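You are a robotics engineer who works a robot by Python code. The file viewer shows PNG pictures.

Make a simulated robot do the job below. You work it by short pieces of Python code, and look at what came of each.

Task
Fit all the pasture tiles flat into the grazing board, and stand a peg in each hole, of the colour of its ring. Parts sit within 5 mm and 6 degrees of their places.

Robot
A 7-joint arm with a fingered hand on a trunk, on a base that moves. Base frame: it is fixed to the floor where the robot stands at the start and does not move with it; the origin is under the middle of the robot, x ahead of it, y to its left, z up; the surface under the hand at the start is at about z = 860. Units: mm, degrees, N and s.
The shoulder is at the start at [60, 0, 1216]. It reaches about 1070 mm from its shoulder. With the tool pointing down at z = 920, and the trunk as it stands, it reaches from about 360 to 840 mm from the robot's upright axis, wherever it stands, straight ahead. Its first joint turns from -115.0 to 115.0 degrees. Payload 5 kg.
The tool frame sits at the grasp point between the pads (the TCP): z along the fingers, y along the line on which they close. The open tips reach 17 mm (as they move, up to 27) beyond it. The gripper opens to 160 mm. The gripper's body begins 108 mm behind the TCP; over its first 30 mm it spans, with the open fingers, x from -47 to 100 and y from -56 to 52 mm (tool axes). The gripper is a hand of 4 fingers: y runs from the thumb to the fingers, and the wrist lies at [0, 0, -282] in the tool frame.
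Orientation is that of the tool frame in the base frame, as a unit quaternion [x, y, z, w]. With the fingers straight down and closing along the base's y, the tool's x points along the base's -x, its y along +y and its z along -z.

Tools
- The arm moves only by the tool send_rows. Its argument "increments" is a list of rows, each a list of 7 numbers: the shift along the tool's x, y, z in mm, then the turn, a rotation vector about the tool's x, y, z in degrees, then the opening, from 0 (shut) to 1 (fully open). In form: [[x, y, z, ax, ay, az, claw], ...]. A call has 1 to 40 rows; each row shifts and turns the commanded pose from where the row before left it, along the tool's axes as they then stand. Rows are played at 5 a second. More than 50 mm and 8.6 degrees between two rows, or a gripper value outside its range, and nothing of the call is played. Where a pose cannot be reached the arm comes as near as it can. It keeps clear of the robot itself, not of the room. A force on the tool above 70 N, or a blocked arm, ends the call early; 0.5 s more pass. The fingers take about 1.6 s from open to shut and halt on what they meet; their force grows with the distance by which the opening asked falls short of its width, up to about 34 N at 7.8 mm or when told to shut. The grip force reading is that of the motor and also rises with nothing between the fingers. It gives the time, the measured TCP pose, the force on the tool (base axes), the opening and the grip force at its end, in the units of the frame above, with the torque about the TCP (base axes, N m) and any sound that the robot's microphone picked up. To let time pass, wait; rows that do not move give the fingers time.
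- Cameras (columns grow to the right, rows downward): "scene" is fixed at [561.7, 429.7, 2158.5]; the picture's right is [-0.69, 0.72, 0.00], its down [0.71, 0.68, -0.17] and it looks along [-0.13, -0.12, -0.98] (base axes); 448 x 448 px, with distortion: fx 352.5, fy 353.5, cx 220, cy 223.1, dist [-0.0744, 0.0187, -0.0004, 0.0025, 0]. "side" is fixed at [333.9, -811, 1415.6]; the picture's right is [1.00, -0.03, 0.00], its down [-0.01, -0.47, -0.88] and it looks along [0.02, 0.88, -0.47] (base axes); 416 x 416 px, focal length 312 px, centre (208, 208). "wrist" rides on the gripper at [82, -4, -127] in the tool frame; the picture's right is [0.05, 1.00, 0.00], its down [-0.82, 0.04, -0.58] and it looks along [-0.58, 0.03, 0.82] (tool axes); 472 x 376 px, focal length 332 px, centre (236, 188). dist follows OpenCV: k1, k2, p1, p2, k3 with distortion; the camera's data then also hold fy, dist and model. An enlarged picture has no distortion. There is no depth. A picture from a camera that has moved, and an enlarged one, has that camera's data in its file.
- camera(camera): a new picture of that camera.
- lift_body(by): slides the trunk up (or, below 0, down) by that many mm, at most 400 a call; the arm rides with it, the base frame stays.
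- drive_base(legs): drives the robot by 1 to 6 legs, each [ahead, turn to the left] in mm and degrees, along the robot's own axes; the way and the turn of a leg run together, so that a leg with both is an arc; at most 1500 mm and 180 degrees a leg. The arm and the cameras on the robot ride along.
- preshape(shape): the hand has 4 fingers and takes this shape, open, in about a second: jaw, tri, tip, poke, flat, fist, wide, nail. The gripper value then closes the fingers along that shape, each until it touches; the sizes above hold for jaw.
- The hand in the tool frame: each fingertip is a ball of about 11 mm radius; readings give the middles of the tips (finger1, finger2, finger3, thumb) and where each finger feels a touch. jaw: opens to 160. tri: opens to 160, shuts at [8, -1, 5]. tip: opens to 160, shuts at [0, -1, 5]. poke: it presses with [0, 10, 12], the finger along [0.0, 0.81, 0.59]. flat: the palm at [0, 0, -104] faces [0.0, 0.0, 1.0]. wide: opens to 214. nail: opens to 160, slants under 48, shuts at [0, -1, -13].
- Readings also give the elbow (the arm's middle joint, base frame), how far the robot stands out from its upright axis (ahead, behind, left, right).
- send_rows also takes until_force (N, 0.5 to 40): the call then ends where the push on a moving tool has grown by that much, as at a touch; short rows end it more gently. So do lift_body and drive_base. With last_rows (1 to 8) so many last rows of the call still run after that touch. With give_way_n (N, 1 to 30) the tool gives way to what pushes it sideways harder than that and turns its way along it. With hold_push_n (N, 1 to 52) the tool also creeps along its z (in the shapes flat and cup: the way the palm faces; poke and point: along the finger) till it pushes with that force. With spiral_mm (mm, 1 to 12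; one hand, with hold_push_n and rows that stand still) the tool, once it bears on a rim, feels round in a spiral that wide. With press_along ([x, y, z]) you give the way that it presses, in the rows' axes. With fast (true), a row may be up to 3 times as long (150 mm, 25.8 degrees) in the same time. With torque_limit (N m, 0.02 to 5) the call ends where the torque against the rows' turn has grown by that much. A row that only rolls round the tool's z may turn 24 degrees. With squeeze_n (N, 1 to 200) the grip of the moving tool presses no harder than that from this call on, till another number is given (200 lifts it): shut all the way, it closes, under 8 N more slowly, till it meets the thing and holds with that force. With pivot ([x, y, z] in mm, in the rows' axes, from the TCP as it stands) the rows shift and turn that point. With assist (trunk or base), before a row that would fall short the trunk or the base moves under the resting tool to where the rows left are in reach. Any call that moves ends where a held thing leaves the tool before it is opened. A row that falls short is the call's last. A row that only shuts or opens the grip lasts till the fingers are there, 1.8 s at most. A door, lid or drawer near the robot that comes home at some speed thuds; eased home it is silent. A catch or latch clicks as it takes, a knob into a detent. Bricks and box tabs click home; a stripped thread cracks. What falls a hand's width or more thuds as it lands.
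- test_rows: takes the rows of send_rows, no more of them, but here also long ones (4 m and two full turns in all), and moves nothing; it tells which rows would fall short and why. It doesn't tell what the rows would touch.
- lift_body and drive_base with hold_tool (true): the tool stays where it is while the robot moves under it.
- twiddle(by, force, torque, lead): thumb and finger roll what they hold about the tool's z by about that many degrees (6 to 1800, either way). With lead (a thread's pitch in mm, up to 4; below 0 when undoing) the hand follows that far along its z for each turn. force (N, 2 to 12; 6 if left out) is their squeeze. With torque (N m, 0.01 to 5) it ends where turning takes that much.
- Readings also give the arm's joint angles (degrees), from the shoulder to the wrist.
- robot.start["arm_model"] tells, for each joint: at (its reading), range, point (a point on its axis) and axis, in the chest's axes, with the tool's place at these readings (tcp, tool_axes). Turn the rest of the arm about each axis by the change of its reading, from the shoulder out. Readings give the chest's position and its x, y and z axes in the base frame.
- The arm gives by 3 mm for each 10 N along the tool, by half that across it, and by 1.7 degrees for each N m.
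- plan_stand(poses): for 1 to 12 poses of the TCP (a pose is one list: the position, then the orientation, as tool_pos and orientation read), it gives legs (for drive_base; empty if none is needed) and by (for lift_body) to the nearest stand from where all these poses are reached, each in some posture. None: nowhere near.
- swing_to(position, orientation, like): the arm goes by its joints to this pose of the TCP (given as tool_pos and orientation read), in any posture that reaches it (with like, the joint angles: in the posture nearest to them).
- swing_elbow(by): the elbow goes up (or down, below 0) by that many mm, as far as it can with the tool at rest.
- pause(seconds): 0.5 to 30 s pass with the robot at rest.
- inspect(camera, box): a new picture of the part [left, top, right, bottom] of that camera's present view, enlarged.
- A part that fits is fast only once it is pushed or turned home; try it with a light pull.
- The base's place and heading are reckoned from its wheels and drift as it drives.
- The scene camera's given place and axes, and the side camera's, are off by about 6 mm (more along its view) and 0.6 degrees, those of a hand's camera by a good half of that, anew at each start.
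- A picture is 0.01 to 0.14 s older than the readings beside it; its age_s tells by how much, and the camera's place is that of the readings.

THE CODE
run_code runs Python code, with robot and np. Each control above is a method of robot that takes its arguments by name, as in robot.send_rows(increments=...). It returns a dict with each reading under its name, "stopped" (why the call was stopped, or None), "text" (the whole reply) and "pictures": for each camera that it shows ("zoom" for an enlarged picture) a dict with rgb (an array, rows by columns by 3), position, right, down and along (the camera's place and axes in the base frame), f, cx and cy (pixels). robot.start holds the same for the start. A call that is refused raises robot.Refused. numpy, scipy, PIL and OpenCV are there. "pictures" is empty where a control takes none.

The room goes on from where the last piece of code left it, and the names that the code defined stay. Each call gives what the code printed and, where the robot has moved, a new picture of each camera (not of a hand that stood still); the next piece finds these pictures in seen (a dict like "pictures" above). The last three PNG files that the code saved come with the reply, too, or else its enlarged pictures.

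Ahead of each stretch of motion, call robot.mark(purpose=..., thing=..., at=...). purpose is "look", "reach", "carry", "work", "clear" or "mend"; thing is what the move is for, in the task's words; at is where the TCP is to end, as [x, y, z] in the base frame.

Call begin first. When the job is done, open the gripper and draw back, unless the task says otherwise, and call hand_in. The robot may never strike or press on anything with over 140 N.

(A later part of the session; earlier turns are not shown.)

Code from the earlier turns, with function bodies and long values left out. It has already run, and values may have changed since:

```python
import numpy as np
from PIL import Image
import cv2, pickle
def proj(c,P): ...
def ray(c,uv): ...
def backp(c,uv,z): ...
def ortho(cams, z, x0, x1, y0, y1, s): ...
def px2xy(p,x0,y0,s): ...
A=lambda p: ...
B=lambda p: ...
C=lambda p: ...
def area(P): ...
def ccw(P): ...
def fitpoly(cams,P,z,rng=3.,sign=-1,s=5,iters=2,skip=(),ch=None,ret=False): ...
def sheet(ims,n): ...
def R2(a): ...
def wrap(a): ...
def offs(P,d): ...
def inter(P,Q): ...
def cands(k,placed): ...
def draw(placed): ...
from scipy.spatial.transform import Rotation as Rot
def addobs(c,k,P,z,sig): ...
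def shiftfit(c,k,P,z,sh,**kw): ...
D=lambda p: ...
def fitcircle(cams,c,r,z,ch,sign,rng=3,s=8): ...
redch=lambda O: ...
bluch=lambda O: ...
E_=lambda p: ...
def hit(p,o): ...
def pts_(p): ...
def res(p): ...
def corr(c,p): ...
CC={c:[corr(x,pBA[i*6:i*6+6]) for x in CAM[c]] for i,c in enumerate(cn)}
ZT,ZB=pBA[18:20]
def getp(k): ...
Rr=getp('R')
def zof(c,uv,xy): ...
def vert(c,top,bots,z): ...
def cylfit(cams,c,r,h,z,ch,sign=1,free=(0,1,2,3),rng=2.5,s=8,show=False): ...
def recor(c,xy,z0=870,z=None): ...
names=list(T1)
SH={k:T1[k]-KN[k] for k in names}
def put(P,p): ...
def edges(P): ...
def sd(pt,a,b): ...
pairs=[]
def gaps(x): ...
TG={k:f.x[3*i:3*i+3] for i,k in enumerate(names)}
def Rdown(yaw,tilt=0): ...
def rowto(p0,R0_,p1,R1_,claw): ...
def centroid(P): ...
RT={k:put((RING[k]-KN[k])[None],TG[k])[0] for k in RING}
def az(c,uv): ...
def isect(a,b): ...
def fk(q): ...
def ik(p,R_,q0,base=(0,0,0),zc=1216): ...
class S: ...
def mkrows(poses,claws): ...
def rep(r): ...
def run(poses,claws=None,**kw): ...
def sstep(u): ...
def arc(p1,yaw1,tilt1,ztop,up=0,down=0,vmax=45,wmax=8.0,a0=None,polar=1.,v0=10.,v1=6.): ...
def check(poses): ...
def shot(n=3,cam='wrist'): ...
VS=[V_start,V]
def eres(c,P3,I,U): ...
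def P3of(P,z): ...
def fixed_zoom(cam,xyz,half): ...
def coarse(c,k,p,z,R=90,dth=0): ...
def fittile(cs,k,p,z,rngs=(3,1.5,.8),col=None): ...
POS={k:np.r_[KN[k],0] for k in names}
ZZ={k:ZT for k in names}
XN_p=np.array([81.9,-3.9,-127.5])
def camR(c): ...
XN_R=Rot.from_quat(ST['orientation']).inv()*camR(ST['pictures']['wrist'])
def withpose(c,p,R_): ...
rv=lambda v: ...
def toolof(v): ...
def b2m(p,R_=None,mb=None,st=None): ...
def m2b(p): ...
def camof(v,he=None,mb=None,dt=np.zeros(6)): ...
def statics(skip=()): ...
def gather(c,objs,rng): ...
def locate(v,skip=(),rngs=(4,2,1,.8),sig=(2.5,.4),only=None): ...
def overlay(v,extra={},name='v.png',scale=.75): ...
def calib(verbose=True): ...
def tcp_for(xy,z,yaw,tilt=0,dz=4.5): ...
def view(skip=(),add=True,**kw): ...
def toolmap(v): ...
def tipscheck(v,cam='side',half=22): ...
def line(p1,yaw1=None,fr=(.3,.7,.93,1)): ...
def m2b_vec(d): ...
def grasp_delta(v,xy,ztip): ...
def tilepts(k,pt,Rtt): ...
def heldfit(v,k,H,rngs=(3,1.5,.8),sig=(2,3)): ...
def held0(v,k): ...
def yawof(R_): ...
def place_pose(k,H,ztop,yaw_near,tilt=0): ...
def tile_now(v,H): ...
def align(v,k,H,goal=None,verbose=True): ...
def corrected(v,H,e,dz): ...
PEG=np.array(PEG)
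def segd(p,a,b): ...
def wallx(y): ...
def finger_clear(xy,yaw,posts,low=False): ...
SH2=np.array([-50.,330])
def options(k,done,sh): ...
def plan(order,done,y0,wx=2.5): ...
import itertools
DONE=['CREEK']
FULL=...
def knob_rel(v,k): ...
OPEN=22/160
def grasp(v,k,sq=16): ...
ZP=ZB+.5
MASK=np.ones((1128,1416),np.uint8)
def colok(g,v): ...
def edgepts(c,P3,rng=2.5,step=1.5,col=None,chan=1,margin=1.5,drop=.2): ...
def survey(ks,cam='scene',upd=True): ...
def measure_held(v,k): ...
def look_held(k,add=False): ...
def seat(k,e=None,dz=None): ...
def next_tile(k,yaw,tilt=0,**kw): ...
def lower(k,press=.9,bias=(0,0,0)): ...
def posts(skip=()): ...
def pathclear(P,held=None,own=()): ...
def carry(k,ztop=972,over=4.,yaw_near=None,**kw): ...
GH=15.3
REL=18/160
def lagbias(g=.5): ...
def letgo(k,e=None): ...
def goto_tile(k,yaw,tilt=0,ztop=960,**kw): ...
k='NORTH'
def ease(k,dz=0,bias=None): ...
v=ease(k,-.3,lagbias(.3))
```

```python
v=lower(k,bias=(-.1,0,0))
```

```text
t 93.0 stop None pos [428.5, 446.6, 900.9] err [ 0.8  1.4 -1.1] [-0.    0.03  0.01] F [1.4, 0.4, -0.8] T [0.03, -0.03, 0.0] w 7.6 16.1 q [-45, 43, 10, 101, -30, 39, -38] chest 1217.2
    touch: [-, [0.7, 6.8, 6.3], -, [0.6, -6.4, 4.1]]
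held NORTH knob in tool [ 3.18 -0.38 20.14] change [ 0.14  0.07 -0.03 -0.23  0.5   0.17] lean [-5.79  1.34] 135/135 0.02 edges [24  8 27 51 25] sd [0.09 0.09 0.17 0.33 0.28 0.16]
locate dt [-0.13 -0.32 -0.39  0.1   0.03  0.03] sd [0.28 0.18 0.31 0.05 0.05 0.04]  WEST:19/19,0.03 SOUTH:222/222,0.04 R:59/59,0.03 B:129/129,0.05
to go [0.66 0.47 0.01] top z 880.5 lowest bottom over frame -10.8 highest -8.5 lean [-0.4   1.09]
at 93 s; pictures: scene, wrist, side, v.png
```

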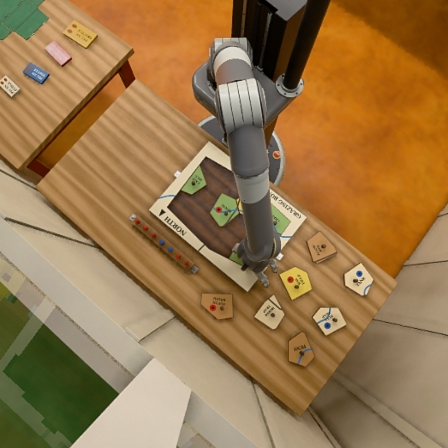

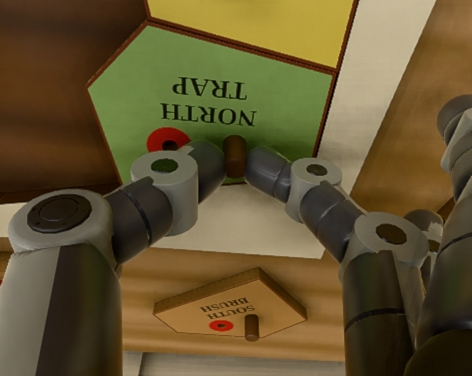

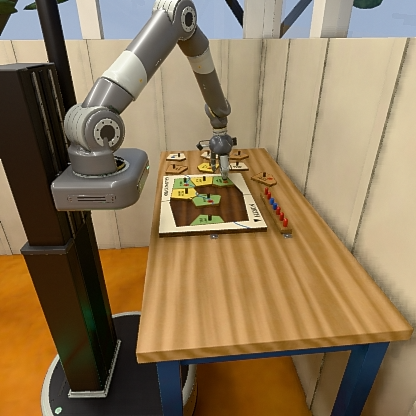

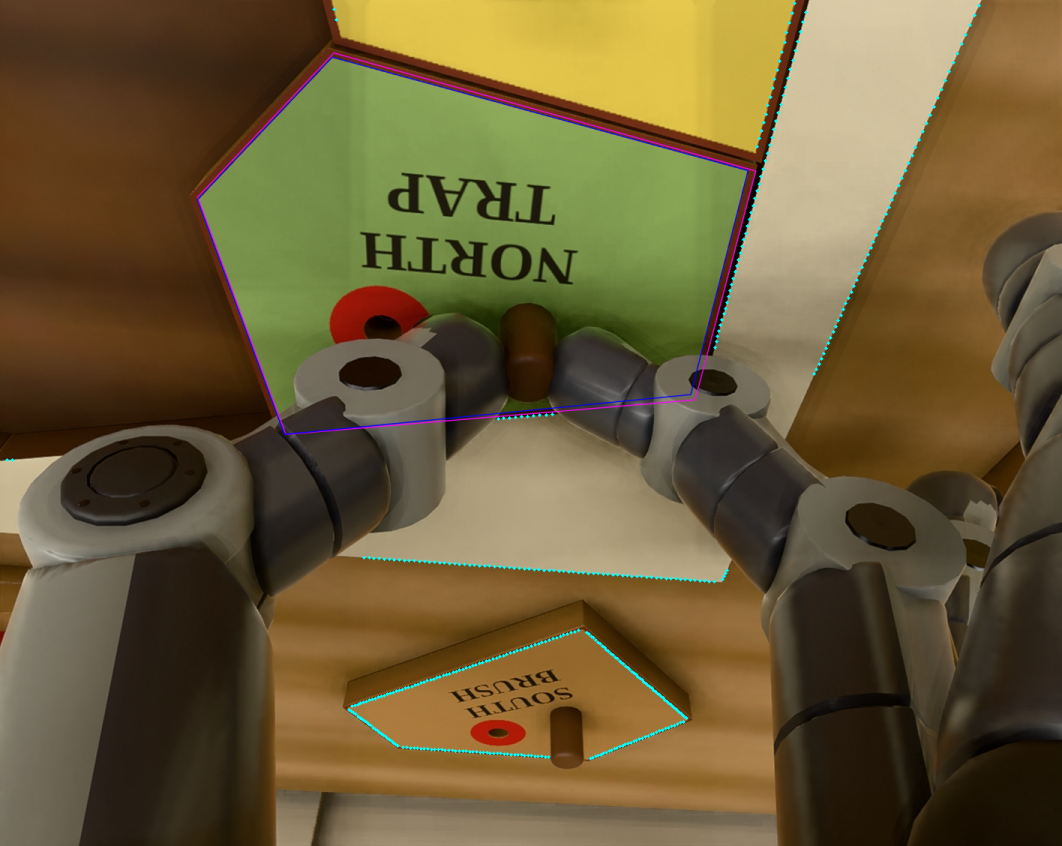

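```python
done2=DONE+['NORTH'];res_=[];_oc={}
_opt=options
def options(k,done,sh):
    key=(k,frozenset(done))
    if key not in _oc: _oc[key]=_opt(k,done,sh)
    return _oc[key]
POS_keep=POS['NORTH'].copy()
for o in itertools.permutations(['TANK','OAK','HAY','BULL','PENS','HORSE','SOUTH']):
    ix=o.index
    if not(o[0] in('TANK','OAK') and ix('TANK')<3 and ix('SOUTH')<ix('HORSE') and ix('PENS')<min(ix('HAY'),ix('BULL')) and max(ix('OAK'),ix('BULL'))<ix('HAY') and ix('SOUTH')<ix('PENS')): continue
    res_.append(plan([(m,SH2) for m in o],done2,23,wx=0))
res_.sort(key=lambda l:l[0])
for l in res_[:5]: print(round(l[0]),[(a,b,c,d) for a,b,c,d,_ in l[2]])
ps=[[*p,895,*Rdown(y).as_quat()] for p,y in(((560,830),0),((201,611),0),((240,215),0),((630,30),0),((245,395),0),((270,110),-60))]
print(robot.plan_stand(poses=[[float(x) for x in p] for p in ps])['text'])
```

```text
679 [('OAK', 85, -73, 26), ('TANK', -80, 15, 16), ('SOUTH', 30, 1, 29), ('PENS', -20, -74, 76), ('BULL', -75, -146, 36), ('HAY', -150, -130, 9), ('HORSE', -130, -214, 31)]
682 [('OAK', 85, -73, 26), ('TANK', -80, 15, 16), ('SOUTH', 30, 1, 29), ('HORSE', -30, -114, 22), ('PENS', -95, -149, 28), ('BULL', -75, -146, 36), ('HAY', -60, -40, 22)]
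685 [('OAK', 85, -73, 26), ('TANK', -80, 15, 16), ('SOUTH', 30, 1, 29), ('PENS', -15, -69, 67), ('BULL', -70, -141, 31), ('HORSE', -140, -224, 42), ('HAY', -150, -130, 9)]
691 [('OAK', 85, -73, 26), ('TANK', -80, 15, 16), ('SOUTH', 30, 1, 29), ('PENS', 5, -49, 33), ('HORSE', -30, -114, 12), ('BULL', -75, -146, 36), ('HAY', -60, -40, 22)]
696 [('OAK', 85, -73, 26), ('SOUTH', -30, -59, 17), ('TANK', -80, 15, 16), ('PENS', -20, -74, 76), ('BULL', -75, -146, 36), ('HAY', -150, -130, 9), ('HORSE', -130, -214, 31)]
legs: None
by: None
at 93 s; pictures: scene, wrist, side
```

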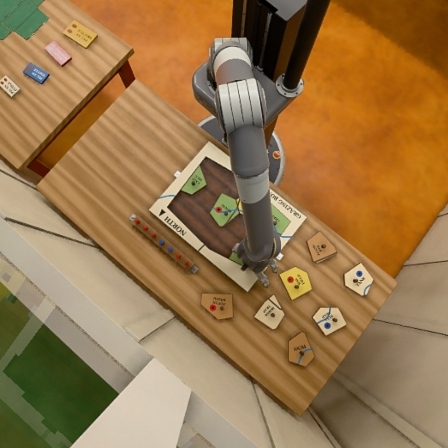

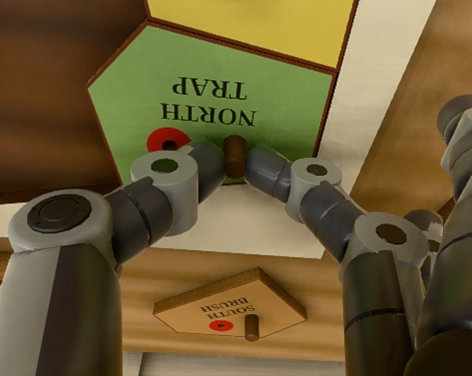

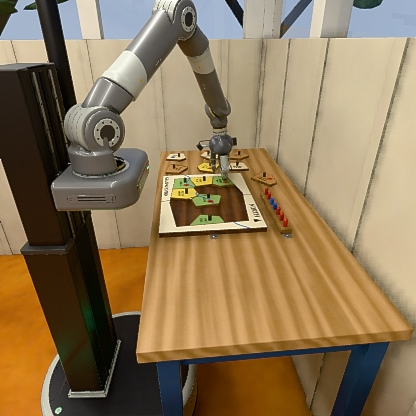

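```python
for l in [l for l in res_ if l[2][0][0]=='TANK'][:5]: print(round(l[0]),[(a,b,c,d) for a,b,c,d,_ in l[2]])
def legs_end(legs,x=0,y=0,h=0):
    for L,a in legs:
        ch=L*(np.sinc(a/360) if a else 1);x+=ch*np.cos(np.radians(h+a/2));y+=ch*np.sin(np.radians(h+a/2));h+=a
    return np.array([x,y,h])
LEGS=[[-30,-78],[-270,0],[-40,93]];b2=legs_end(LEGS);print(b2,b2[:2]+60*np.array([np.cos(np.radians(b2[2])),np.sin(np.radians(b2[2]))]))
sh=b2[:2]+60*np.array([np.cos(np.radians(b2[2])),np.sin(np.radians(b2[2]))])
print({m:(round(np.linalg.norm(POS[m][:2]-sh)),round(np.linalg.norm(TG[m][:2]-sh))) for m in names if m not in done2})
print({m:round(np.linalg.norm(RT[m]-sh)) for m in RT},np.linalg.norm(PEG-sh,axis=1).round())
```

```text
704 [('TANK', -75, 20, 13), ('SOUTH', 30, 1, 29), ('OAK', 5, -153, 36), ('PENS', -95, -149, 28), ('BULL', -130, -201, 30), ('HAY', -150, -130, 9), ('HORSE', -130, -214, 31)]
704 [('TANK', -75, 20, 13), ('SOUTH', 30, 1, 29), ('PENS', 5, -49, 51), ('OAK', -40, -198, 28), ('BULL', -130, -201, 30), ('HAY', -150, -130, 9), ('HORSE', -130, -214, 31)]
704 [('TANK', -75, 20, 13), ('SOUTH', 30, 1, 29), ('PENS', 5, -49, 51), ('BULL', 40, -31, 30), ('OAK', -30, -188, 32), ('HAY', -150, -130, 9), ('HORSE', -130, -214, 31)]
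706 [('TANK', -75, 20, 13), ('SOUTH', 30, 1, 29), ('OAK', 85, -73, 26), ('HORSE', -30, -114, 22), ('PENS', -95, -149, 28), ('BULL', -75, -146, 36), ('HAY', -60, -40, 22)]
712 [('TANK', -75, 20, 13), ('SOUTH', 30, 1, 29), ('HORSE', -30, -114, 22), ('OAK', -25, -183, 54), ('PENS', -95, -149, 28), ('BULL', -75, -146, 36), ('HAY', -60, -40, 22)]
[-108.17443408  300.2349788    15.        ] [-50.21888451 315.76412151]
{'OAK': (388, 507), 'TANK': (533, 419), 'HAY': (535, 513), 'BULL': (652, 534), 'HORSE': (647, 327), 'PENS': (762, 448), 'SOUTH': (689, 375)}
{'HAY': 524, 'TANK': 423, 'BULL': 550, 'SOUTH': 396, 'CREEK': 328, 'HOUSE': 422, 'NORTH': 496} [704. 688. 674. 661. 651. 643. 638.]
at 93 s; pictures: none, as the robot has not moved
```

```python
def letgo(k,e=None,dz=0):
    robot.mark(purpose='clear',thing=FULL[k]+' tile',at=[float(x) for x in S.p+[0,0,22]])
    POS[k]=TG[k]-S.e+(0 if e is None else .6*e);ZZ[k]=ZP
    if k not in DONE: DONE.append(k)
    if e is None: run([(S.p,S.yaw,S.tilt)],[REL])
    else:
        p1,y1=corrected(S.v,S.H,e,dz);run([(p1,y1,S.tilt)]*3,[0,0,REL])
letgo(k,np.array([.9,.6,0]),-.7)
P=arc([433,372,985],-10,0,985,up=22,polar=0)
if pathclear(P,own=[k])>4 and check(P):
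    robot.mark(purpose='clear',thing='NORTH TRAP tile',at=[433,372,985]);r=run(P,[S.claw]*3+[OPEN]*(len(P)-3))
    survey(['NORTH','WEST','HOUSE'],'side',False)
    before=r
    LEGS=[[-30,-78],[-280,0],[-40,93]]
    robot.mark(purpose='reach',thing='TANK tile and the other tiles on the left',at=[212,780,985])
    r=robot.drive_base(legs=LEGS);S.last=r;print(r['text']);after=r
```

```text
t 94.8 stop None pos [429.6, 445.3, 899.8] err [ 1.  -0.5 -1.5] [-0.    0.03  0.01] F [-0.7, -0.1, 0.8] T [0.0, 0.0, -0.01] w 16.7 0.2 q [-44, 43, 10, 101, -30, 39, -38] chest 1217.2
room {'outer': (56.3, 0), 'tips': (68.4, 0)}
8 rows: every row is in reach
t 96.9 stop None pos [434.2, 372.4, 984.8] err [ 1.2  0.4 -0.2] [-0.13 -0.22 -0.1 ] F [-0.4, -0.1, -0.6] T [0.02, 0.0, 0.01] w 21.1 0.0 q [-35, 31, 12, 107, -23, 50, -40] chest 1217.2
  NORTH moved [ 0.04 -1.78  0.14] off place [-0.08 -1.88  0.14] 0.91 0.13
  WEST moved [-0.15 -1.28  0.02] off place [-0.11 -1.17  0.1 ] 0.85 0.12
  HOUSE moved [-0.13 -1.12 -0.06] off place [ 0.31 -1.32  0.44] 0.76 0.11
time: 106.3
tool_pos: [177.3, 796.8, 985.3]
orientation: [-0.07, 0.998, -0.001, 0.001]
ft_force: [0.4, 0.3, -0.4]
ft_torque: [0.01, -0.03, -0.02]
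gripper_width: 21.1
grip_force: 0.0
shape: tip
fingertips: [[30.6, 124.4, -15.5], [-0.6, 20.5, 7.0], [-30.2, 123.1, -13.1], [-0.7, -24.2, 4.2]]
joint angles: [-35.2, 31.2, 12.1, 106.7, -22.5, 50.1, -40.7]
elbow: [70.9, 522.2, 1527.9]
trunk travel left (down, up): [-825.0, 165.0]
robot x, y, heading: [-117.2, 309.8, 18.4]
stands out: [499.0, 302.0, 517.0, 345.0]
chest position: [-119.7, 308.9, 1216.9]
chest axes: [[0.9507, 0.3101, -0.0001], [-0.3101, 0.9507, -0.0002], [0.0, 0.0002, 1.0]]
at 106 s; pictures: scene, wrist, side, 461_zoom.png, 462_zoom.png, 463_zoom.png
```

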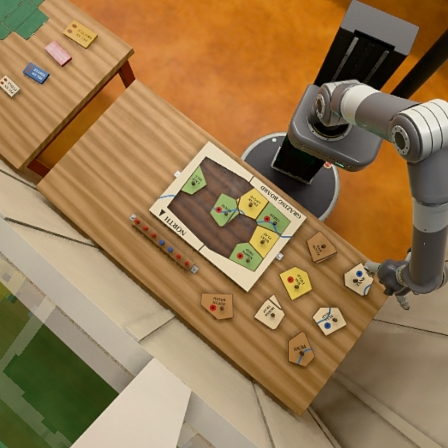

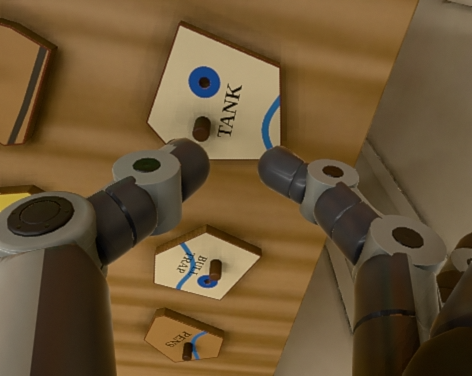

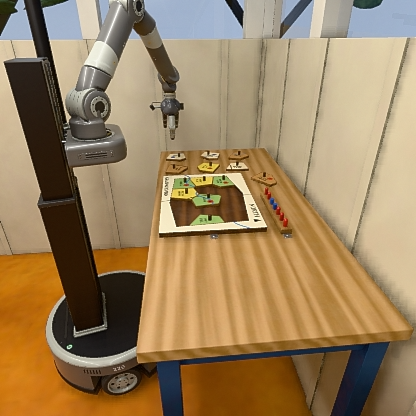

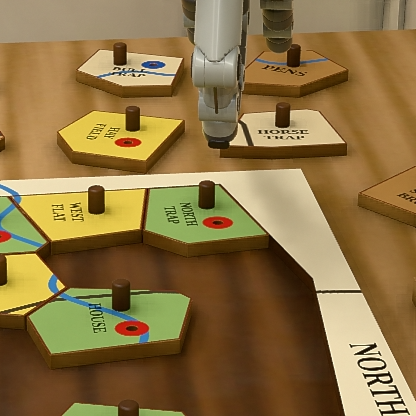

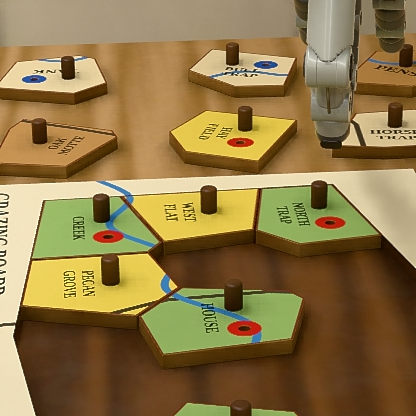

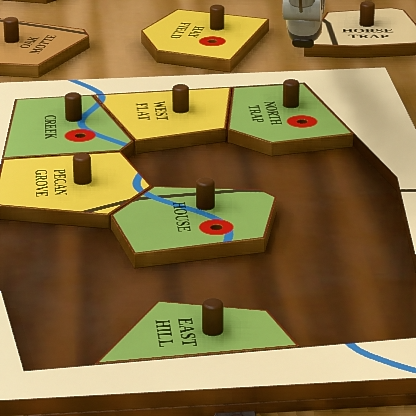

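```python
for m in DONE: ZZ[m]=ZB
survey(DONE);survey([m for m in names if m not in DONE and m!='TANK'])
def chest(r): a=np.array(r['chest axes']);return np.array(r['chest position']),np.degrees(np.arctan2(a[0,1],a[0,0]))
(c0,h0),(c1,h1)=chest(before),chest(after);print(c0,h0,c1,h1)
S.p=np.r_[R2(h1-h0)@(S.p[:2]-c0[:2])+c1[:2],S.p[2]];S.yaw+=h1-h0;S.sh=c1[:2]+60*np.array([np.cos(np.radians(h1)),np.sin(np.radians(h1))]);rep(after);print(S.sh)
S.stand=1;S.mb[1]=S.mb[0].copy()
v=shot();v['stand']=1;c=camof(v)
for m in('TANK','BULL'): print(m,coarse(c,m,POS[m],ZT,R=40,dth=6)-POS[m])
Image.fromarray(np.hstack([ortho([c],ZT,100,600,550,900,1.5),ortho(CC['Z'],ZT,100,600,550,900,1.5)])).save('v.png')
```

```text
CREEK moved [-0.08  0.01  0.01] off place [-0.43  0.5  -0.34] 0.92 0.04
  WEST moved [-0.09  0.01 -0.  ] off place [-0.04  0.12  0.08] 0.91 0.05
  PECAN moved [-0.14 -0.02  0.  ] off place [-0.28 -0.39 -0.02] 0.86 0.05
  EAST moved [-0.14 -0.08  0.01] off place [-0.53  1.57  0.36] 0.97 0.04
  HOUSE moved [-0.08 -0.07 -0.01] off place [ 0.36 -0.27  0.49] 0.82 0.08
  NORTH moved [ 0.06 -0.71  0.25] off place [-0.06 -0.82  0.25] 0.97 0.05
  OAK moved [-0.  0. -0.]  0.93 0.06
  HAY moved [-0.  0.  0.]  0.97 0.04
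  BULL moved [-0.  0. -0.]  0.93 0.06
  HORSE moved [ 0.02 -0.02  0.  ]  0.93 0.04
  PENS moved [-0.  0.  0.]  0.92 0.03
  SOUTH moved [-0.  0. -0.]  0.97 0.11
[ 9.0000e-01 -3.0000e-01  1.2172e+03] 0.0 [-119.7  308.9 1216.9] 18.065327139406907
t 106.3 stop None pos [177.3, 796.8, 985.3] err [ 1.7 -0.   0.3] [-0.11 -0.12 -0.04] F [0.4, 0.3, -0.4] T [0.01, -0.03, -0.02] w 21.1 0.0 q [-35, 31, 12, 107, -22, 50, -41] chest 1216.9
[-62.65778609 327.50606977]
TANK [-5.33333333 -1.33333333  0.        ]
BULL [-5.33333333 -0.66666667  0.        ]
at 106 s; pictures: v.png
```

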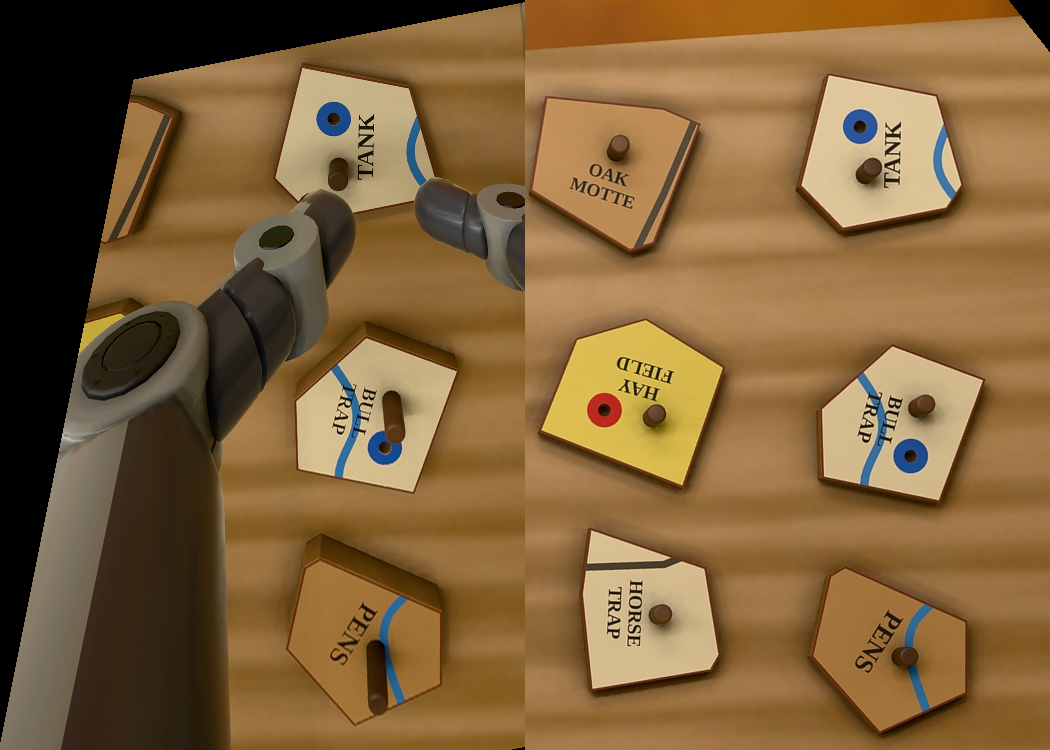

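```python
S.mb[1][:2]+=[5.3,1.];locate(v);VS.append(v);calib();locate(v)
# bias of the painted outline between the fixed and the hand camera
for vv in VS[-8:]:
    print([(k_,round(float(np.mean(eres(vv['cam'],P3,I,U))),2)) for k_,P3,I,U in vv['D'] if len(I)>80])
k='TANK';p1=tcp_for(POS[k],ZT+GH+20,-75,0,dz=5);P=arc(p1,-75,0,None,down=12,polar=0)
if pathclear(P,own=[k])>4 and check(P):
    robot.mark(purpose='reach',thing='TANK tile',at=[float(x) for x in p1-[0,0,20]]);run(P)
    survey([k]);v=view();knob_rel(v,k);overlay(v)
```

```text
locate dt [-0.15  0.43  1.26 -0.01  0.19 -0.26] sd [0.16 0.2  0.25 0.08 0.09 0.04]  OAK:75/75,0.07 TANK:148/148,0.05 HAY:13/13,0.05 BULL:18/18,0.04
he [ 0.36  0.09 -0.3   0.1  -0.21 -0.29] [0.17 0.2  0.96 0.04 0.04 0.04]
mb {0: array([ 0.8 , -0.48, -1.04, -0.02, -0.04, -0.08]), 1: array([ 2.84, -0.04, -0.11, -0.02,  0.04, -0.35])} [0.15 0.14 0.97 0.02 0.03 0.03 1.18 0.62 1.32 0.08 0.09 0.11] cost 42.0
locate dt [ 0.15  0.06  0.11 -0.04  0.11 -0.  ] sd [0.16 0.2  0.25 0.08 0.09 0.04]  OAK:75/75,0.07 TANK:148/148,0.05 HAY:13/13,0.05 BULL:18/18,0.04
[('CREEK', -0.15), ('R', -0.06), ('B', 0.0)]
[('NORTH', 0.04), ('EAST', 0.02)]
[('R', 0.0), ('B', 0.0)]
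[('HOUSE', -0.0)]
[('R', -0.01), ('B', -0.01)]
[('NORTH', -0.0)]
[('SOUTH', 0.04), ('B', -0.0)]
[('TANK', 0.04)]
room {'outer': (37.1, 15)}
16 rows: every row is in reach
t 109.7 stop None pos [214.9, 776.7, 911.6] err [ 3.6  1.1 -0.3] [-0.14 -0.18 -0.21] F [-0.3, 0.3, -0.3] T [0.01, 0.0, -0.04] w 21.1 0.1 q [-46, 39, -7, 107, -3, 40, 27] chest 1216.9
  TANK moved [ 0.02 -0.02 -0.02]  0.44 0.08
locate dt [ 0.75 -1.47 -0.68  0.   -0.04  0.02] sd [0.06 0.09 0.12 0.04 0.04 0.02]  OAK:133/133,0.06 TANK:120/120,0.05 HAY:109/109,0.03 BULL:23/23,0.02
cam-based tool - cmd [ 2.19  0.25 -0.01] [-0.11 -0.33 -0.21]
knob in tool [ 2.67 -3.74 39.58]
at 110 s; pictures: scene, wrist, side, v.png
```

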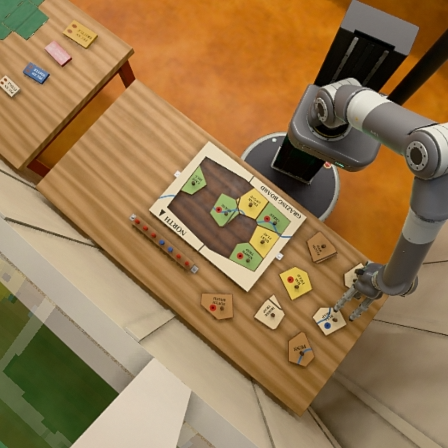

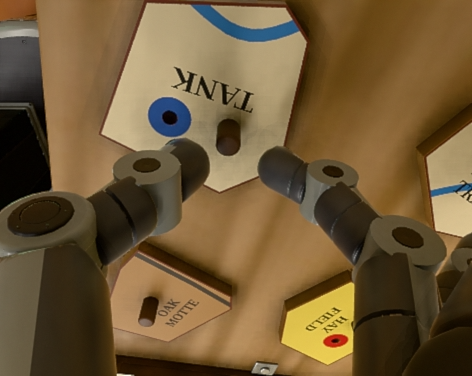

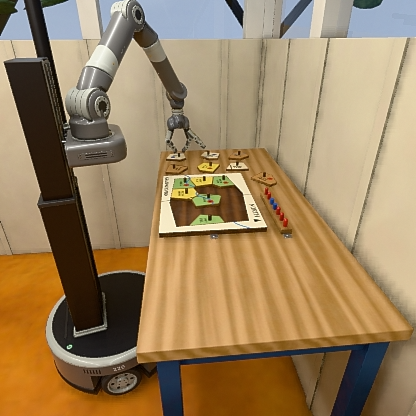

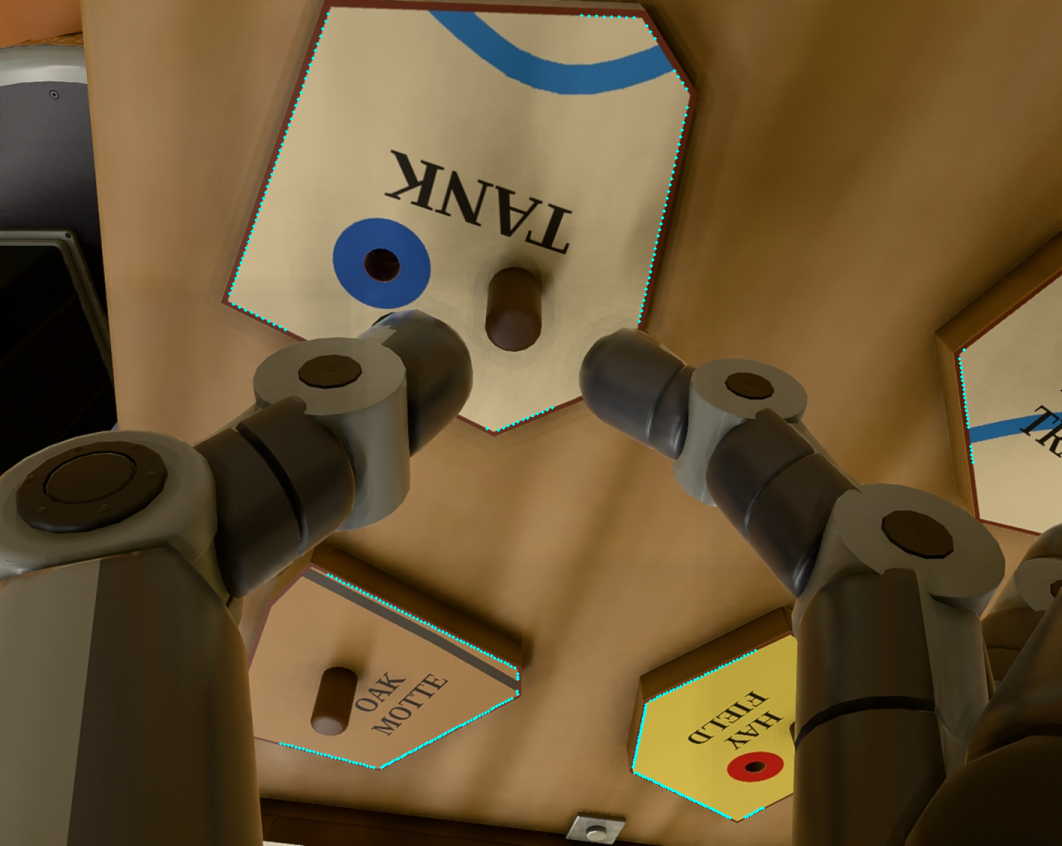

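```python
S.p=S.p+[1.8,.3,0]
from scipy.optimize import minimize
WO=1.1
def gaplist(k,p,others):
    g=[];P=put(SH[k],p)
    for a_,i,b_,j in pairs:
        if a_==k: m,ie,je=b_,i,j
        elif b_==k: m,ie,je=a_,j,i
        else: continue
        if m!='R' and m not in others: continue
        a,b=edges(P)[ie];c,d=edges(Rr if m=='R' else put(SH[m],others[m]))[je]
        g+=[(m,-sd(q,c,d)-WO if m=='R' else sd(q,c,d)-2*WO) for q in(a,b)]
    return g
def showgaps(k,p):
    d={}
    for m,g in gaplist(k,p,{m:POS[m] for m in DONE if m!=k}): d[m]=min(d.get(m,9),round(float(g),1))
    return d
def best_entry(k,lam=.12):
    oth={m:POS[m] for m in DONE if m!=k}
    f=lambda x:np.log(np.sum(np.exp(-np.array([g for _,g in gaplist(k,TG[k]+x,oth)])/.2)))*.2+lam*(x[0]**2+x[1]**2)/2+.3*x[2]**2
    x=minimize(f,np.zeros(3),method='Nelder-Mead',options=dict(initial_simplex=np.vstack([np.zeros(3),np.eye(3)*.5]),xatol=.01,fatol=1e-4)).x
    print('entry offset',x.round(2),'gaps',showgaps(k,TG[k]+x),'nominal',showgaps(k,TG[k]));return x
S.entry=best_entry(k)
calib();locate(v)
def carry(k,ztop=972,over=4.,yaw_near=None,**kw):
    p1,y1=place_pose(k,S.H,ZP+11+over,S.yaw+wrap(TG[k][2]-POS[k][2]) if yaw_near is None else yaw_near,S.tilt);p1[:2]+=S.entry[:2]
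    P=arc(p1,y1,S.tilt,ztop,up=15,down=20,v0=6,**kw)
    if pathclear(P,held=k)<4 or not check(P): return None
    robot.mark(purpose='carry',thing=FULL[k]+' tile',at=[float(x) for x in p1-[0,0,11+over]]);r=run(P)
    return look_held(k,True)
v=grasp(v,k)
if S.last['grip_force']>10 and abs(S.H[0][0])<3: v=carry(k)
```

```text
entry offset [-0.31 -0.25  0.21] gaps {'PECAN': 1.5, 'NORTH': 1.4, 'CREEK': 2.2, 'HOUSE': 1.5, 'WEST': 1.9} nominal {'PECAN': 2.0, 'NORTH': 1.0, 'CREEK': 2.3, 'HOUSE': 1.6, 'WEST': 1.7}
he [ 0.31  0.15 -0.27  0.1  -0.21 -0.29] [0.17 0.19 0.96 0.04 0.04 0.04]
mb {0: array([ 0.79, -0.46, -1.02, -0.02, -0.04, -0.08]), 1: array([ 3.17, -0.81, -0.34, -0.03,  0.03, -0.35])} [0.15 0.14 0.96 0.02 0.03 0.03 0.84 0.43 1.18 0.07 0.07 0.08] cost 45.3
locate dt [ 0.34 -0.68 -0.34  0.   -0.02  0.02] sd [0.06 0.09 0.12 0.04 0.04 0.02]  OAK:133/133,0.06 TANK:120/120,0.05 HAY:108/108,0.03 BULL:23/23,0.02
delta [ -2.89   1.21 -19.33]
t 112.1 stop None pos [211.1, 777.4, 891.6] err [ 0.9  0.3 -1. ] [-0.12 -0.34 -0.05] F [0.0, -0.8, 0.3] T [-0.02, 0.0, -0.01] w 7.9 15.9 q [-46, 41, -7, 107, -2, 38, 28] chest 1216.9
    touch: [-, [1.6, 6.7, 5.8], -, [-0.1, -7.1, 3.8]]
locate dt [-0.02  0.73 -1.27  0.28 -0.19 -0.77] sd [0.18 0.11 0.16 0.21 0.35 0.12]  TANK:143/147,0.05
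cam-based tool - cmd [ 0.7  -1.2   0.25] [-0.14 -0.31 -0.17]
held TANK knob in tool [ 0.33 -1.02 19.61] change [ 0.02  0.14 -0.01  0.76 -0.05 -0.07] lean [0.03 1.24] 147/147 0.02 edges [19 28  7 33 47 13] sd [0.07 0.08 0.15 0.34 0.21 0.12]
room {'outer': (16.3, 18), 'tips': (26.0, 18), 'tile': (23.6, 18)}
19 rows: every row is in reach
t 116.4 stop None pos [361.5, 363.6, 916.8] err [-0.2 -0.3  2. ] [-0.34 -0.06 -0.33] F [-0.4, 0.1, -0.7] T [0.03, 0.02, 0.01] w 7.8 15.9 q [20, 29, 8, 126, -17, 30, -102] chest 1217.2
    touch: [-, [0.7, 6.5, 6.1], -, [-0.2, -7.5, 3.9]]
held TANK knob in tool [-1.000e-02 -1.060e+00  1.965e+01] change [-0.34 -0.03  0.03  0.57 -1.08 -0.65] lean [1.13 1.81] 145/145 0.02 edges [16 28  7 33 47 14] sd [0.07 0.08 0.16 0.36 0.22 0.12]
locate dt [-1.68 -0.86 -0.82 -0.03 -0.04  0.08] sd [0.06 0.07 0.11 0.04 0.03 0.03]  WEST:94/94,0.04 PECAN:19/19,0.02 NORTH:82/82,0.07 CREEK:52/52,0.02 HOUSE:35/35,0.05 SOUTH:66/66,0.04 R:111/111,0.04 B:124/124,0.02
to go [ 0.76  2.1  -0.1 ] top z 895.3 lowest bottom over frame 2.8 highest 7.6 lean [-1.68  1.63]
at 116 s; pictures: scene, wrist, side, v.png
```

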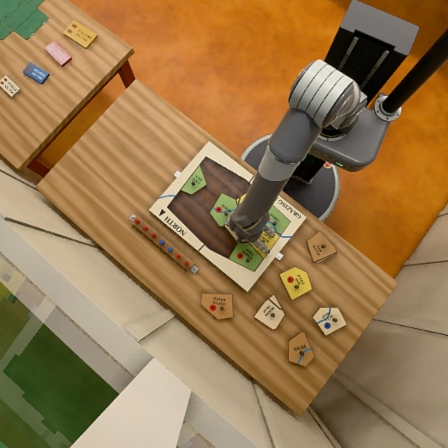

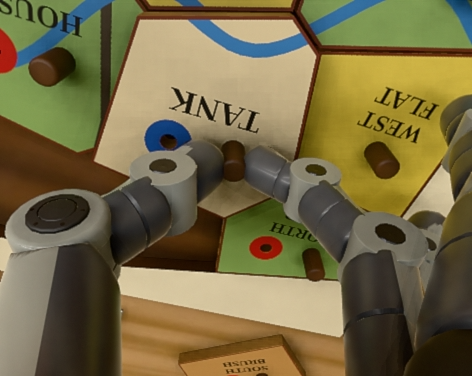

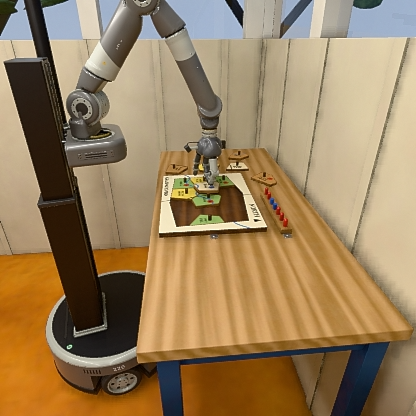

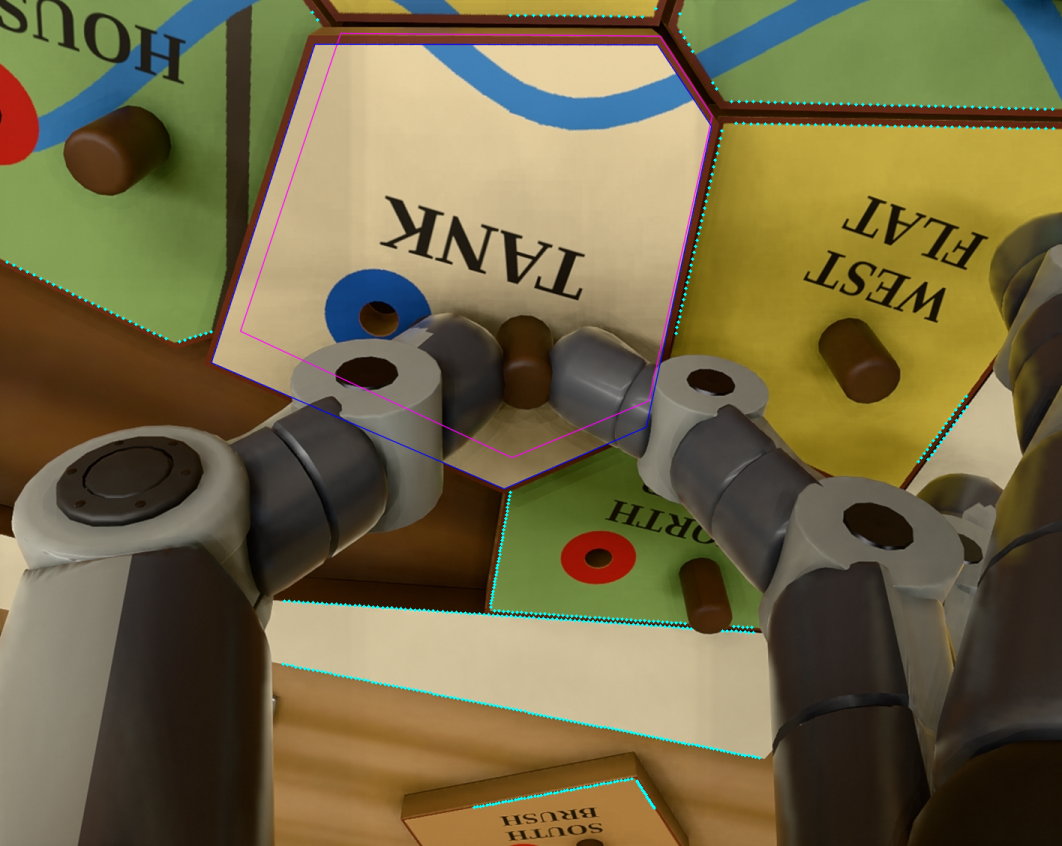

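```python
calib()
v=ease(k,-1.,S.entry+lagbias(.3))
```

```text
he [ 0.38  0.16 -0.27  0.1  -0.21 -0.34] [0.16 0.19 0.96 0.04 0.04 0.04]
mb {0: array([ 0.83, -0.45, -1.02, -0.02, -0.04, -0.1 ]), 1: array([ 1.94, -1.36, -0.82, -0.  ,  0.03, -0.43])} [0.15 0.14 0.96 0.02 0.03 0.03 0.48 0.31 1.05 0.05 0.06 0.05] cost 50.4
lag [ 0.33 -0.64] -0.41
t 117.1 stop None pos [363.4, 363.6, 914.2] err [ 1.1 -2.   0.4] [-0.45 -0.08 -0.27] F [0.2, 0.5, -0.9] T [-0.01, -0.01, 0.01] w 7.8 16.7 q [20, 29, 8, 126, -18, 30, -102] chest 1217.1
    touch: [-, [0.8, 6.0, 5.3], -, [0.2, -7.2, 3.7]]
held TANK knob in tool [ 0.03 -1.   19.64] change [ 0.04  0.06 -0.    0.01 -0.01 -0.04] lean [1.15 1.83] 145/145 0.02 edges [16 28  7 33 47 14] sd [0.07 0.08 0.16 0.36 0.22 0.12]
locate dt [-1.15 -0.38 -0.18 -0.05 -0.02  0.01] sd [0.07 0.09 0.11 0.05 0.03 0.03]  WEST:74/74,0.11 NORTH:83/83,0.06 CREEK:52/52,0.02 HOUSE:42/61,0.18 SOUTH:73/73,0.04 R:112/112,0.03 B:123/123,0.03
to go [-0.02  0.58 -0.14] top z 894.5 lowest bottom over frame 2.1 highest 6.9 lean [-1.7   1.63]
at 117 s; pictures: scene, wrist, side, v.png
```

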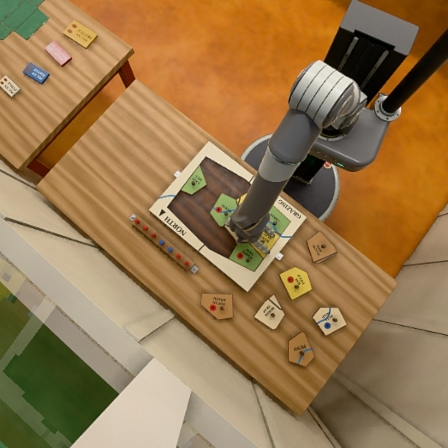

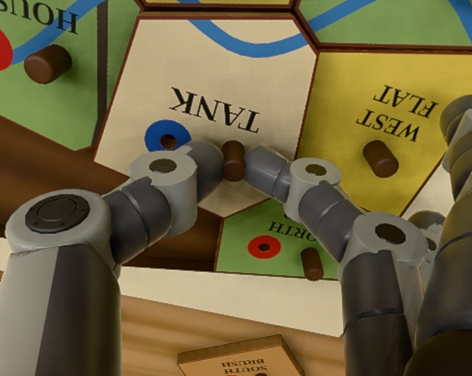

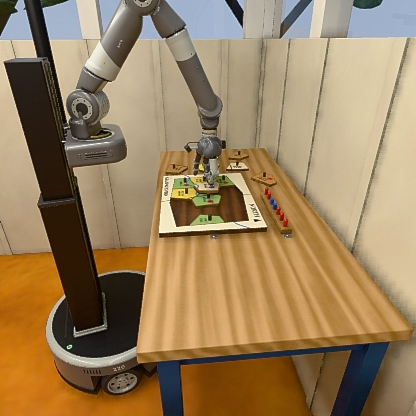

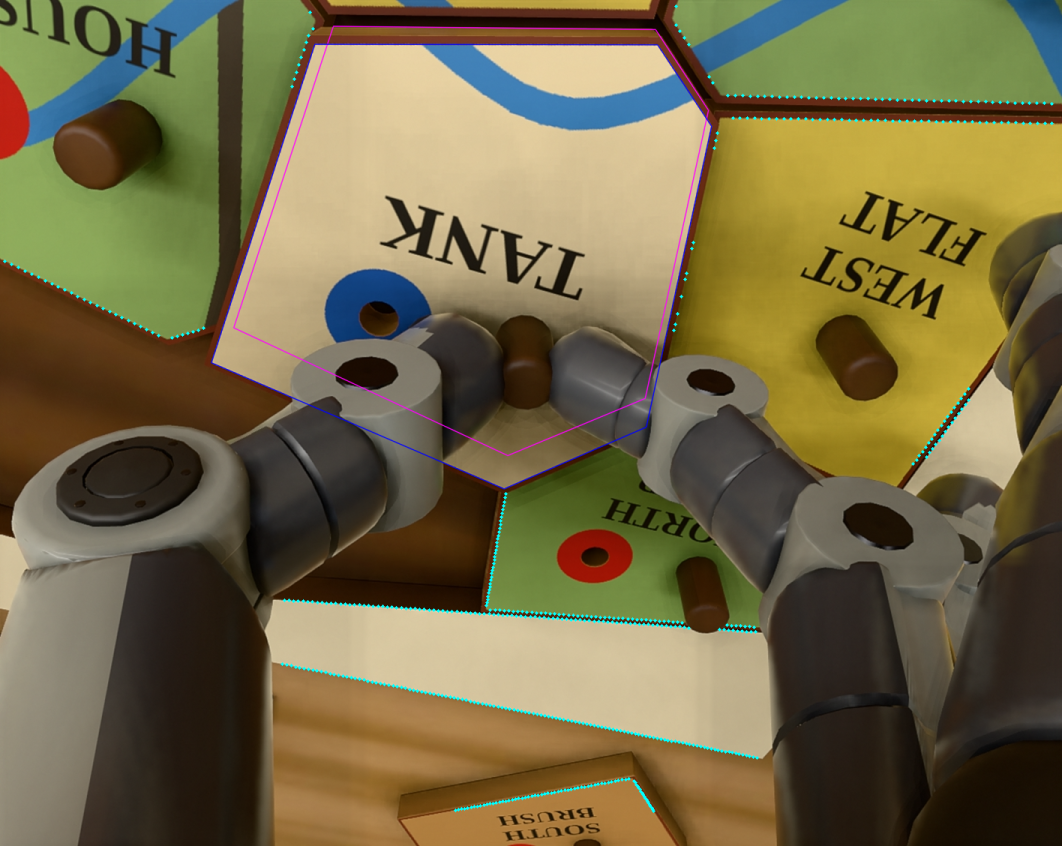

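```python
def measure_held(v,k):
    v['mask']=None;S.H=heldfit(v,k,S.H)
    m=MASK.copy();c=withpose(v,XN_p+S.he[:3],rv(S.he[3:])*XN_R);Q=offs(SH[k],2.6)
    pts=np.vstack([S.H[0]+S.H[1].apply(np.c_[Q,np.full(len(Q),z)]) for z in(0,-11)]);cv2.fillConvexPoly(m,cv2.convexHull(np.int32(proj(c,pts))),0)
    v['mask']=m;locate(v,[k]);v['mask']=None
    S.e,S.zt,V3=align(v,k,S.H);print('gaps now',showgaps(k,TG[k]-S.e))
    overlay(v,{'goal':(P3of(put(offs(SH[k],1),TG[k]),ZB),(255,0,255)),'held':(V3,(0,0,255))})
def lower(k,press=1.,bias=(0,0,0),lf=0):
    v=S.v;n=tile_now(v,S.H)[1].apply([0,0,1]);e=S.e+np.r_[lf*n[:2],0]+bias;print('correction',e.round(2))
    p1,y1=corrected(v,S.H,e,0);D=S.zt-ZP+press;p0,y0=S.p.copy(),S.yaw
    P=[(np.r_[p0[:2]+a*(p1[:2]-p0[:2]),p0[2]-b*D],y0+a*(y1-y0),S.tilt) for a,b in((.6,.0),(1,.04),(1,.13),(1,.33),(1,.58),(1,.8),(1,.94),(1,1))]
    r=run(P,until_force=6)
    return look_held(k)
measure_held(v,k)
v=lower(k,bias=S.entry+[0,-.2,-.1])
```

```text
held TANK knob in tool [ 0.03 -1.   19.64] change [ 0.  0.  0.  0. -0. -0.] lean [1.15 1.83] 145/145 0.02 edges [16 28  7 33 47 14] sd [0.07 0.08 0.16 0.36 0.22 0.12]
locate dt [-1.16 -0.39 -0.14 -0.06 -0.02  0.01] sd [0.08 0.1  0.11 0.05 0.03 0.03]  WEST:63/63,0.05 NORTH:81/81,0.06 CREEK:52/52,0.01 HOUSE:33/33,0.04 SOUTH:73/73,0.04 R:112/112,0.04 B:123/123,0.03
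to go [-0.    0.59 -0.13] top z 894.6 lowest bottom over frame 2.1 highest 7.0 lean [-1.69  1.63]
gaps now {'PECAN': 1.7, 'NORTH': 1.5, 'CREEK': 2.6, 'HOUSE': 1.1, 'WEST': 2.4}
correction [-0.32  0.14 -0.02]
t 118.9 stop None pos [361.9, 364.1, 899.4] err [-0.1 -1.6  1.3] [ 0.06 -0.34 -0.25] F [-0.1, -0.3, 0.3] T [0.05, -0.03, -0.01] w 7.6 16.3 q [20, 31, 8, 126, -17, 27, -101] chest 1217.2
    touch: [-, [1.4, 5.8, 5.8], -, [0.6, -6.4, 4.5]]
held TANK knob in tool [ 0.43 -0.7  19.56] change [ 0.4   0.3  -0.08 -1.36  1.49  0.12] lean [-0.34  0.47] 145/145 0.02 edges [17 28  7 33 47 13] sd [0.07 0.08 0.16 0.34 0.21 0.12]
locate dt [-0.08  0.05 -0.19  0.05  0.01  0.06] sd [0.07 0.05 0.1  0.04 0.03 0.03]  WEST:70/70,0.03 NORTH:107/107,0.05 CREEK:47/47,0.01 HOUSE:63/63,0.02 SOUTH:75/75,0.05 R:91/91,0.04 B:120/120,0.02
to go [ 0.36  0.73 -0.04] top z 879.6 lowest bottom over frame -11.0 highest -10.1 lean [-0.19  0.45]
gaps now {'PECAN': 1.4, 'NORTH': 1.8, 'CREEK': 2.3, 'HOUSE': 0.9, 'WEST': 2.4}
at 119 s; pictures: scene, wrist, side, v.png
```

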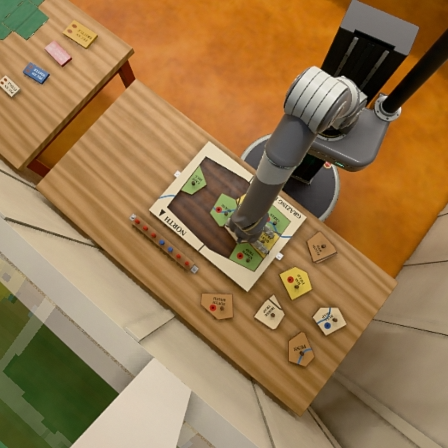

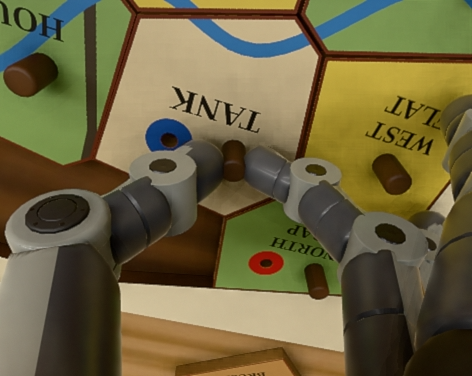

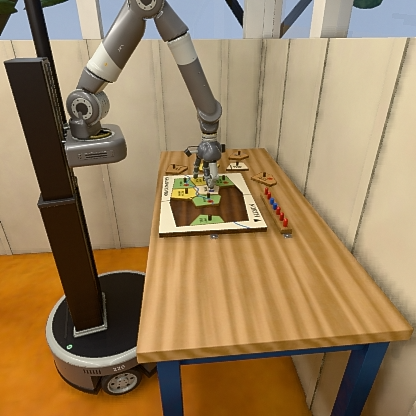

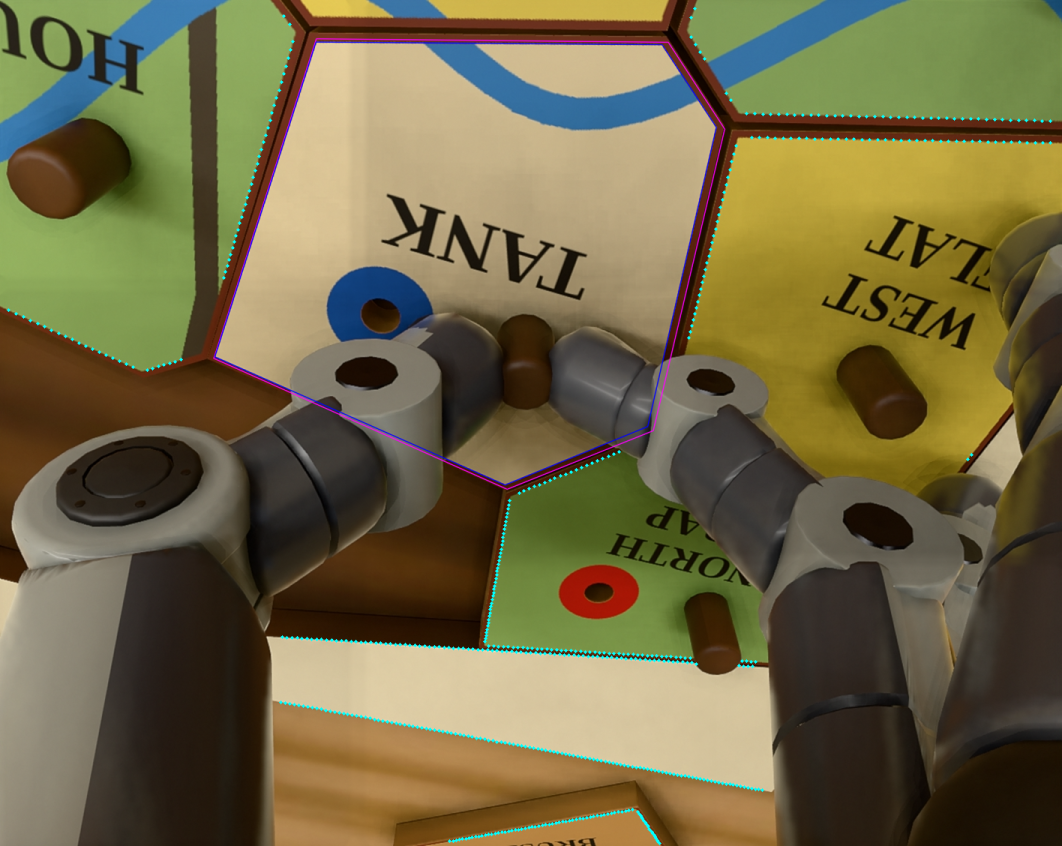

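```python
def letgo(k,e=None,dz=0):
    robot.mark(purpose='clear',thing=FULL[k]+' tile',at=[float(x) for x in S.p+[0,0,22]])
    POS[k]=TG[k]-S.e+(0 if e is None else .6*e);ZZ[k]=ZB
    if k not in DONE: DONE.append(k)
    if e is None: run([(S.p,S.yaw,S.tilt)],[REL])
    else:
        p1,y1=corrected(S.v,S.H,e,dz);run([(p1,y1,S.tilt)]*3,[0,0,REL])
letgo(k)
k='SOUTH';v=next_tile(k,20,ztop=950,polar=0)
```

```text
t 120.2 stop None pos [363.0, 364.3, 897.4] err [ 1.  -1.4 -0.7] [ 0.06 -0.34 -0.25] F [-0.4, 0.6, -0.1] T [0.0, 0.0, 0.0] w 16.8 0.1 q [20, 31, 8, 126, -17, 26, -101] chest 1217.1
  SOUTH moved [ 0.   -0.01  0.  ]  0.97 0.11
room {'outer': (15.3, 0), 'tips': (15.6, 0), 'wall': (60.9, 12)}
13 rows: every row is in reach
t 123.2 stop None pos [613.1, 494.5, 912.7] err [ 0.6 -1.1  0.1] [-0.17  0.32 -0.3 ] F [-0.1, 0.0, -0.1] T [-0.03, 0.03, 0.01] w 21.0 0.0 q [8, 58, 8, 66, -26, 66, -109] chest 1216.1
  TANK moved [-0.13  0.07  0.04] off place [-0.49 -0.66  0.08] 0.56 0.05
  SOUTH moved [ 0.01 -0.04 -0.03]  0.23 0.13
locate dt [-0.33 -0.38 -0.59 -0.1  -0.04  0.11] sd [0.23 0.2  0.31 0.21 0.34 0.09]  SOUTH:161/161,0.03
cam-based tool - cmd [ 0.98 -0.43  2.25] [ 0.01  0.16 -0.4 ]
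knob in tool [ 0.82  0.   41.97]
at 123 s; pictures: scene, wrist, side, v.png
```

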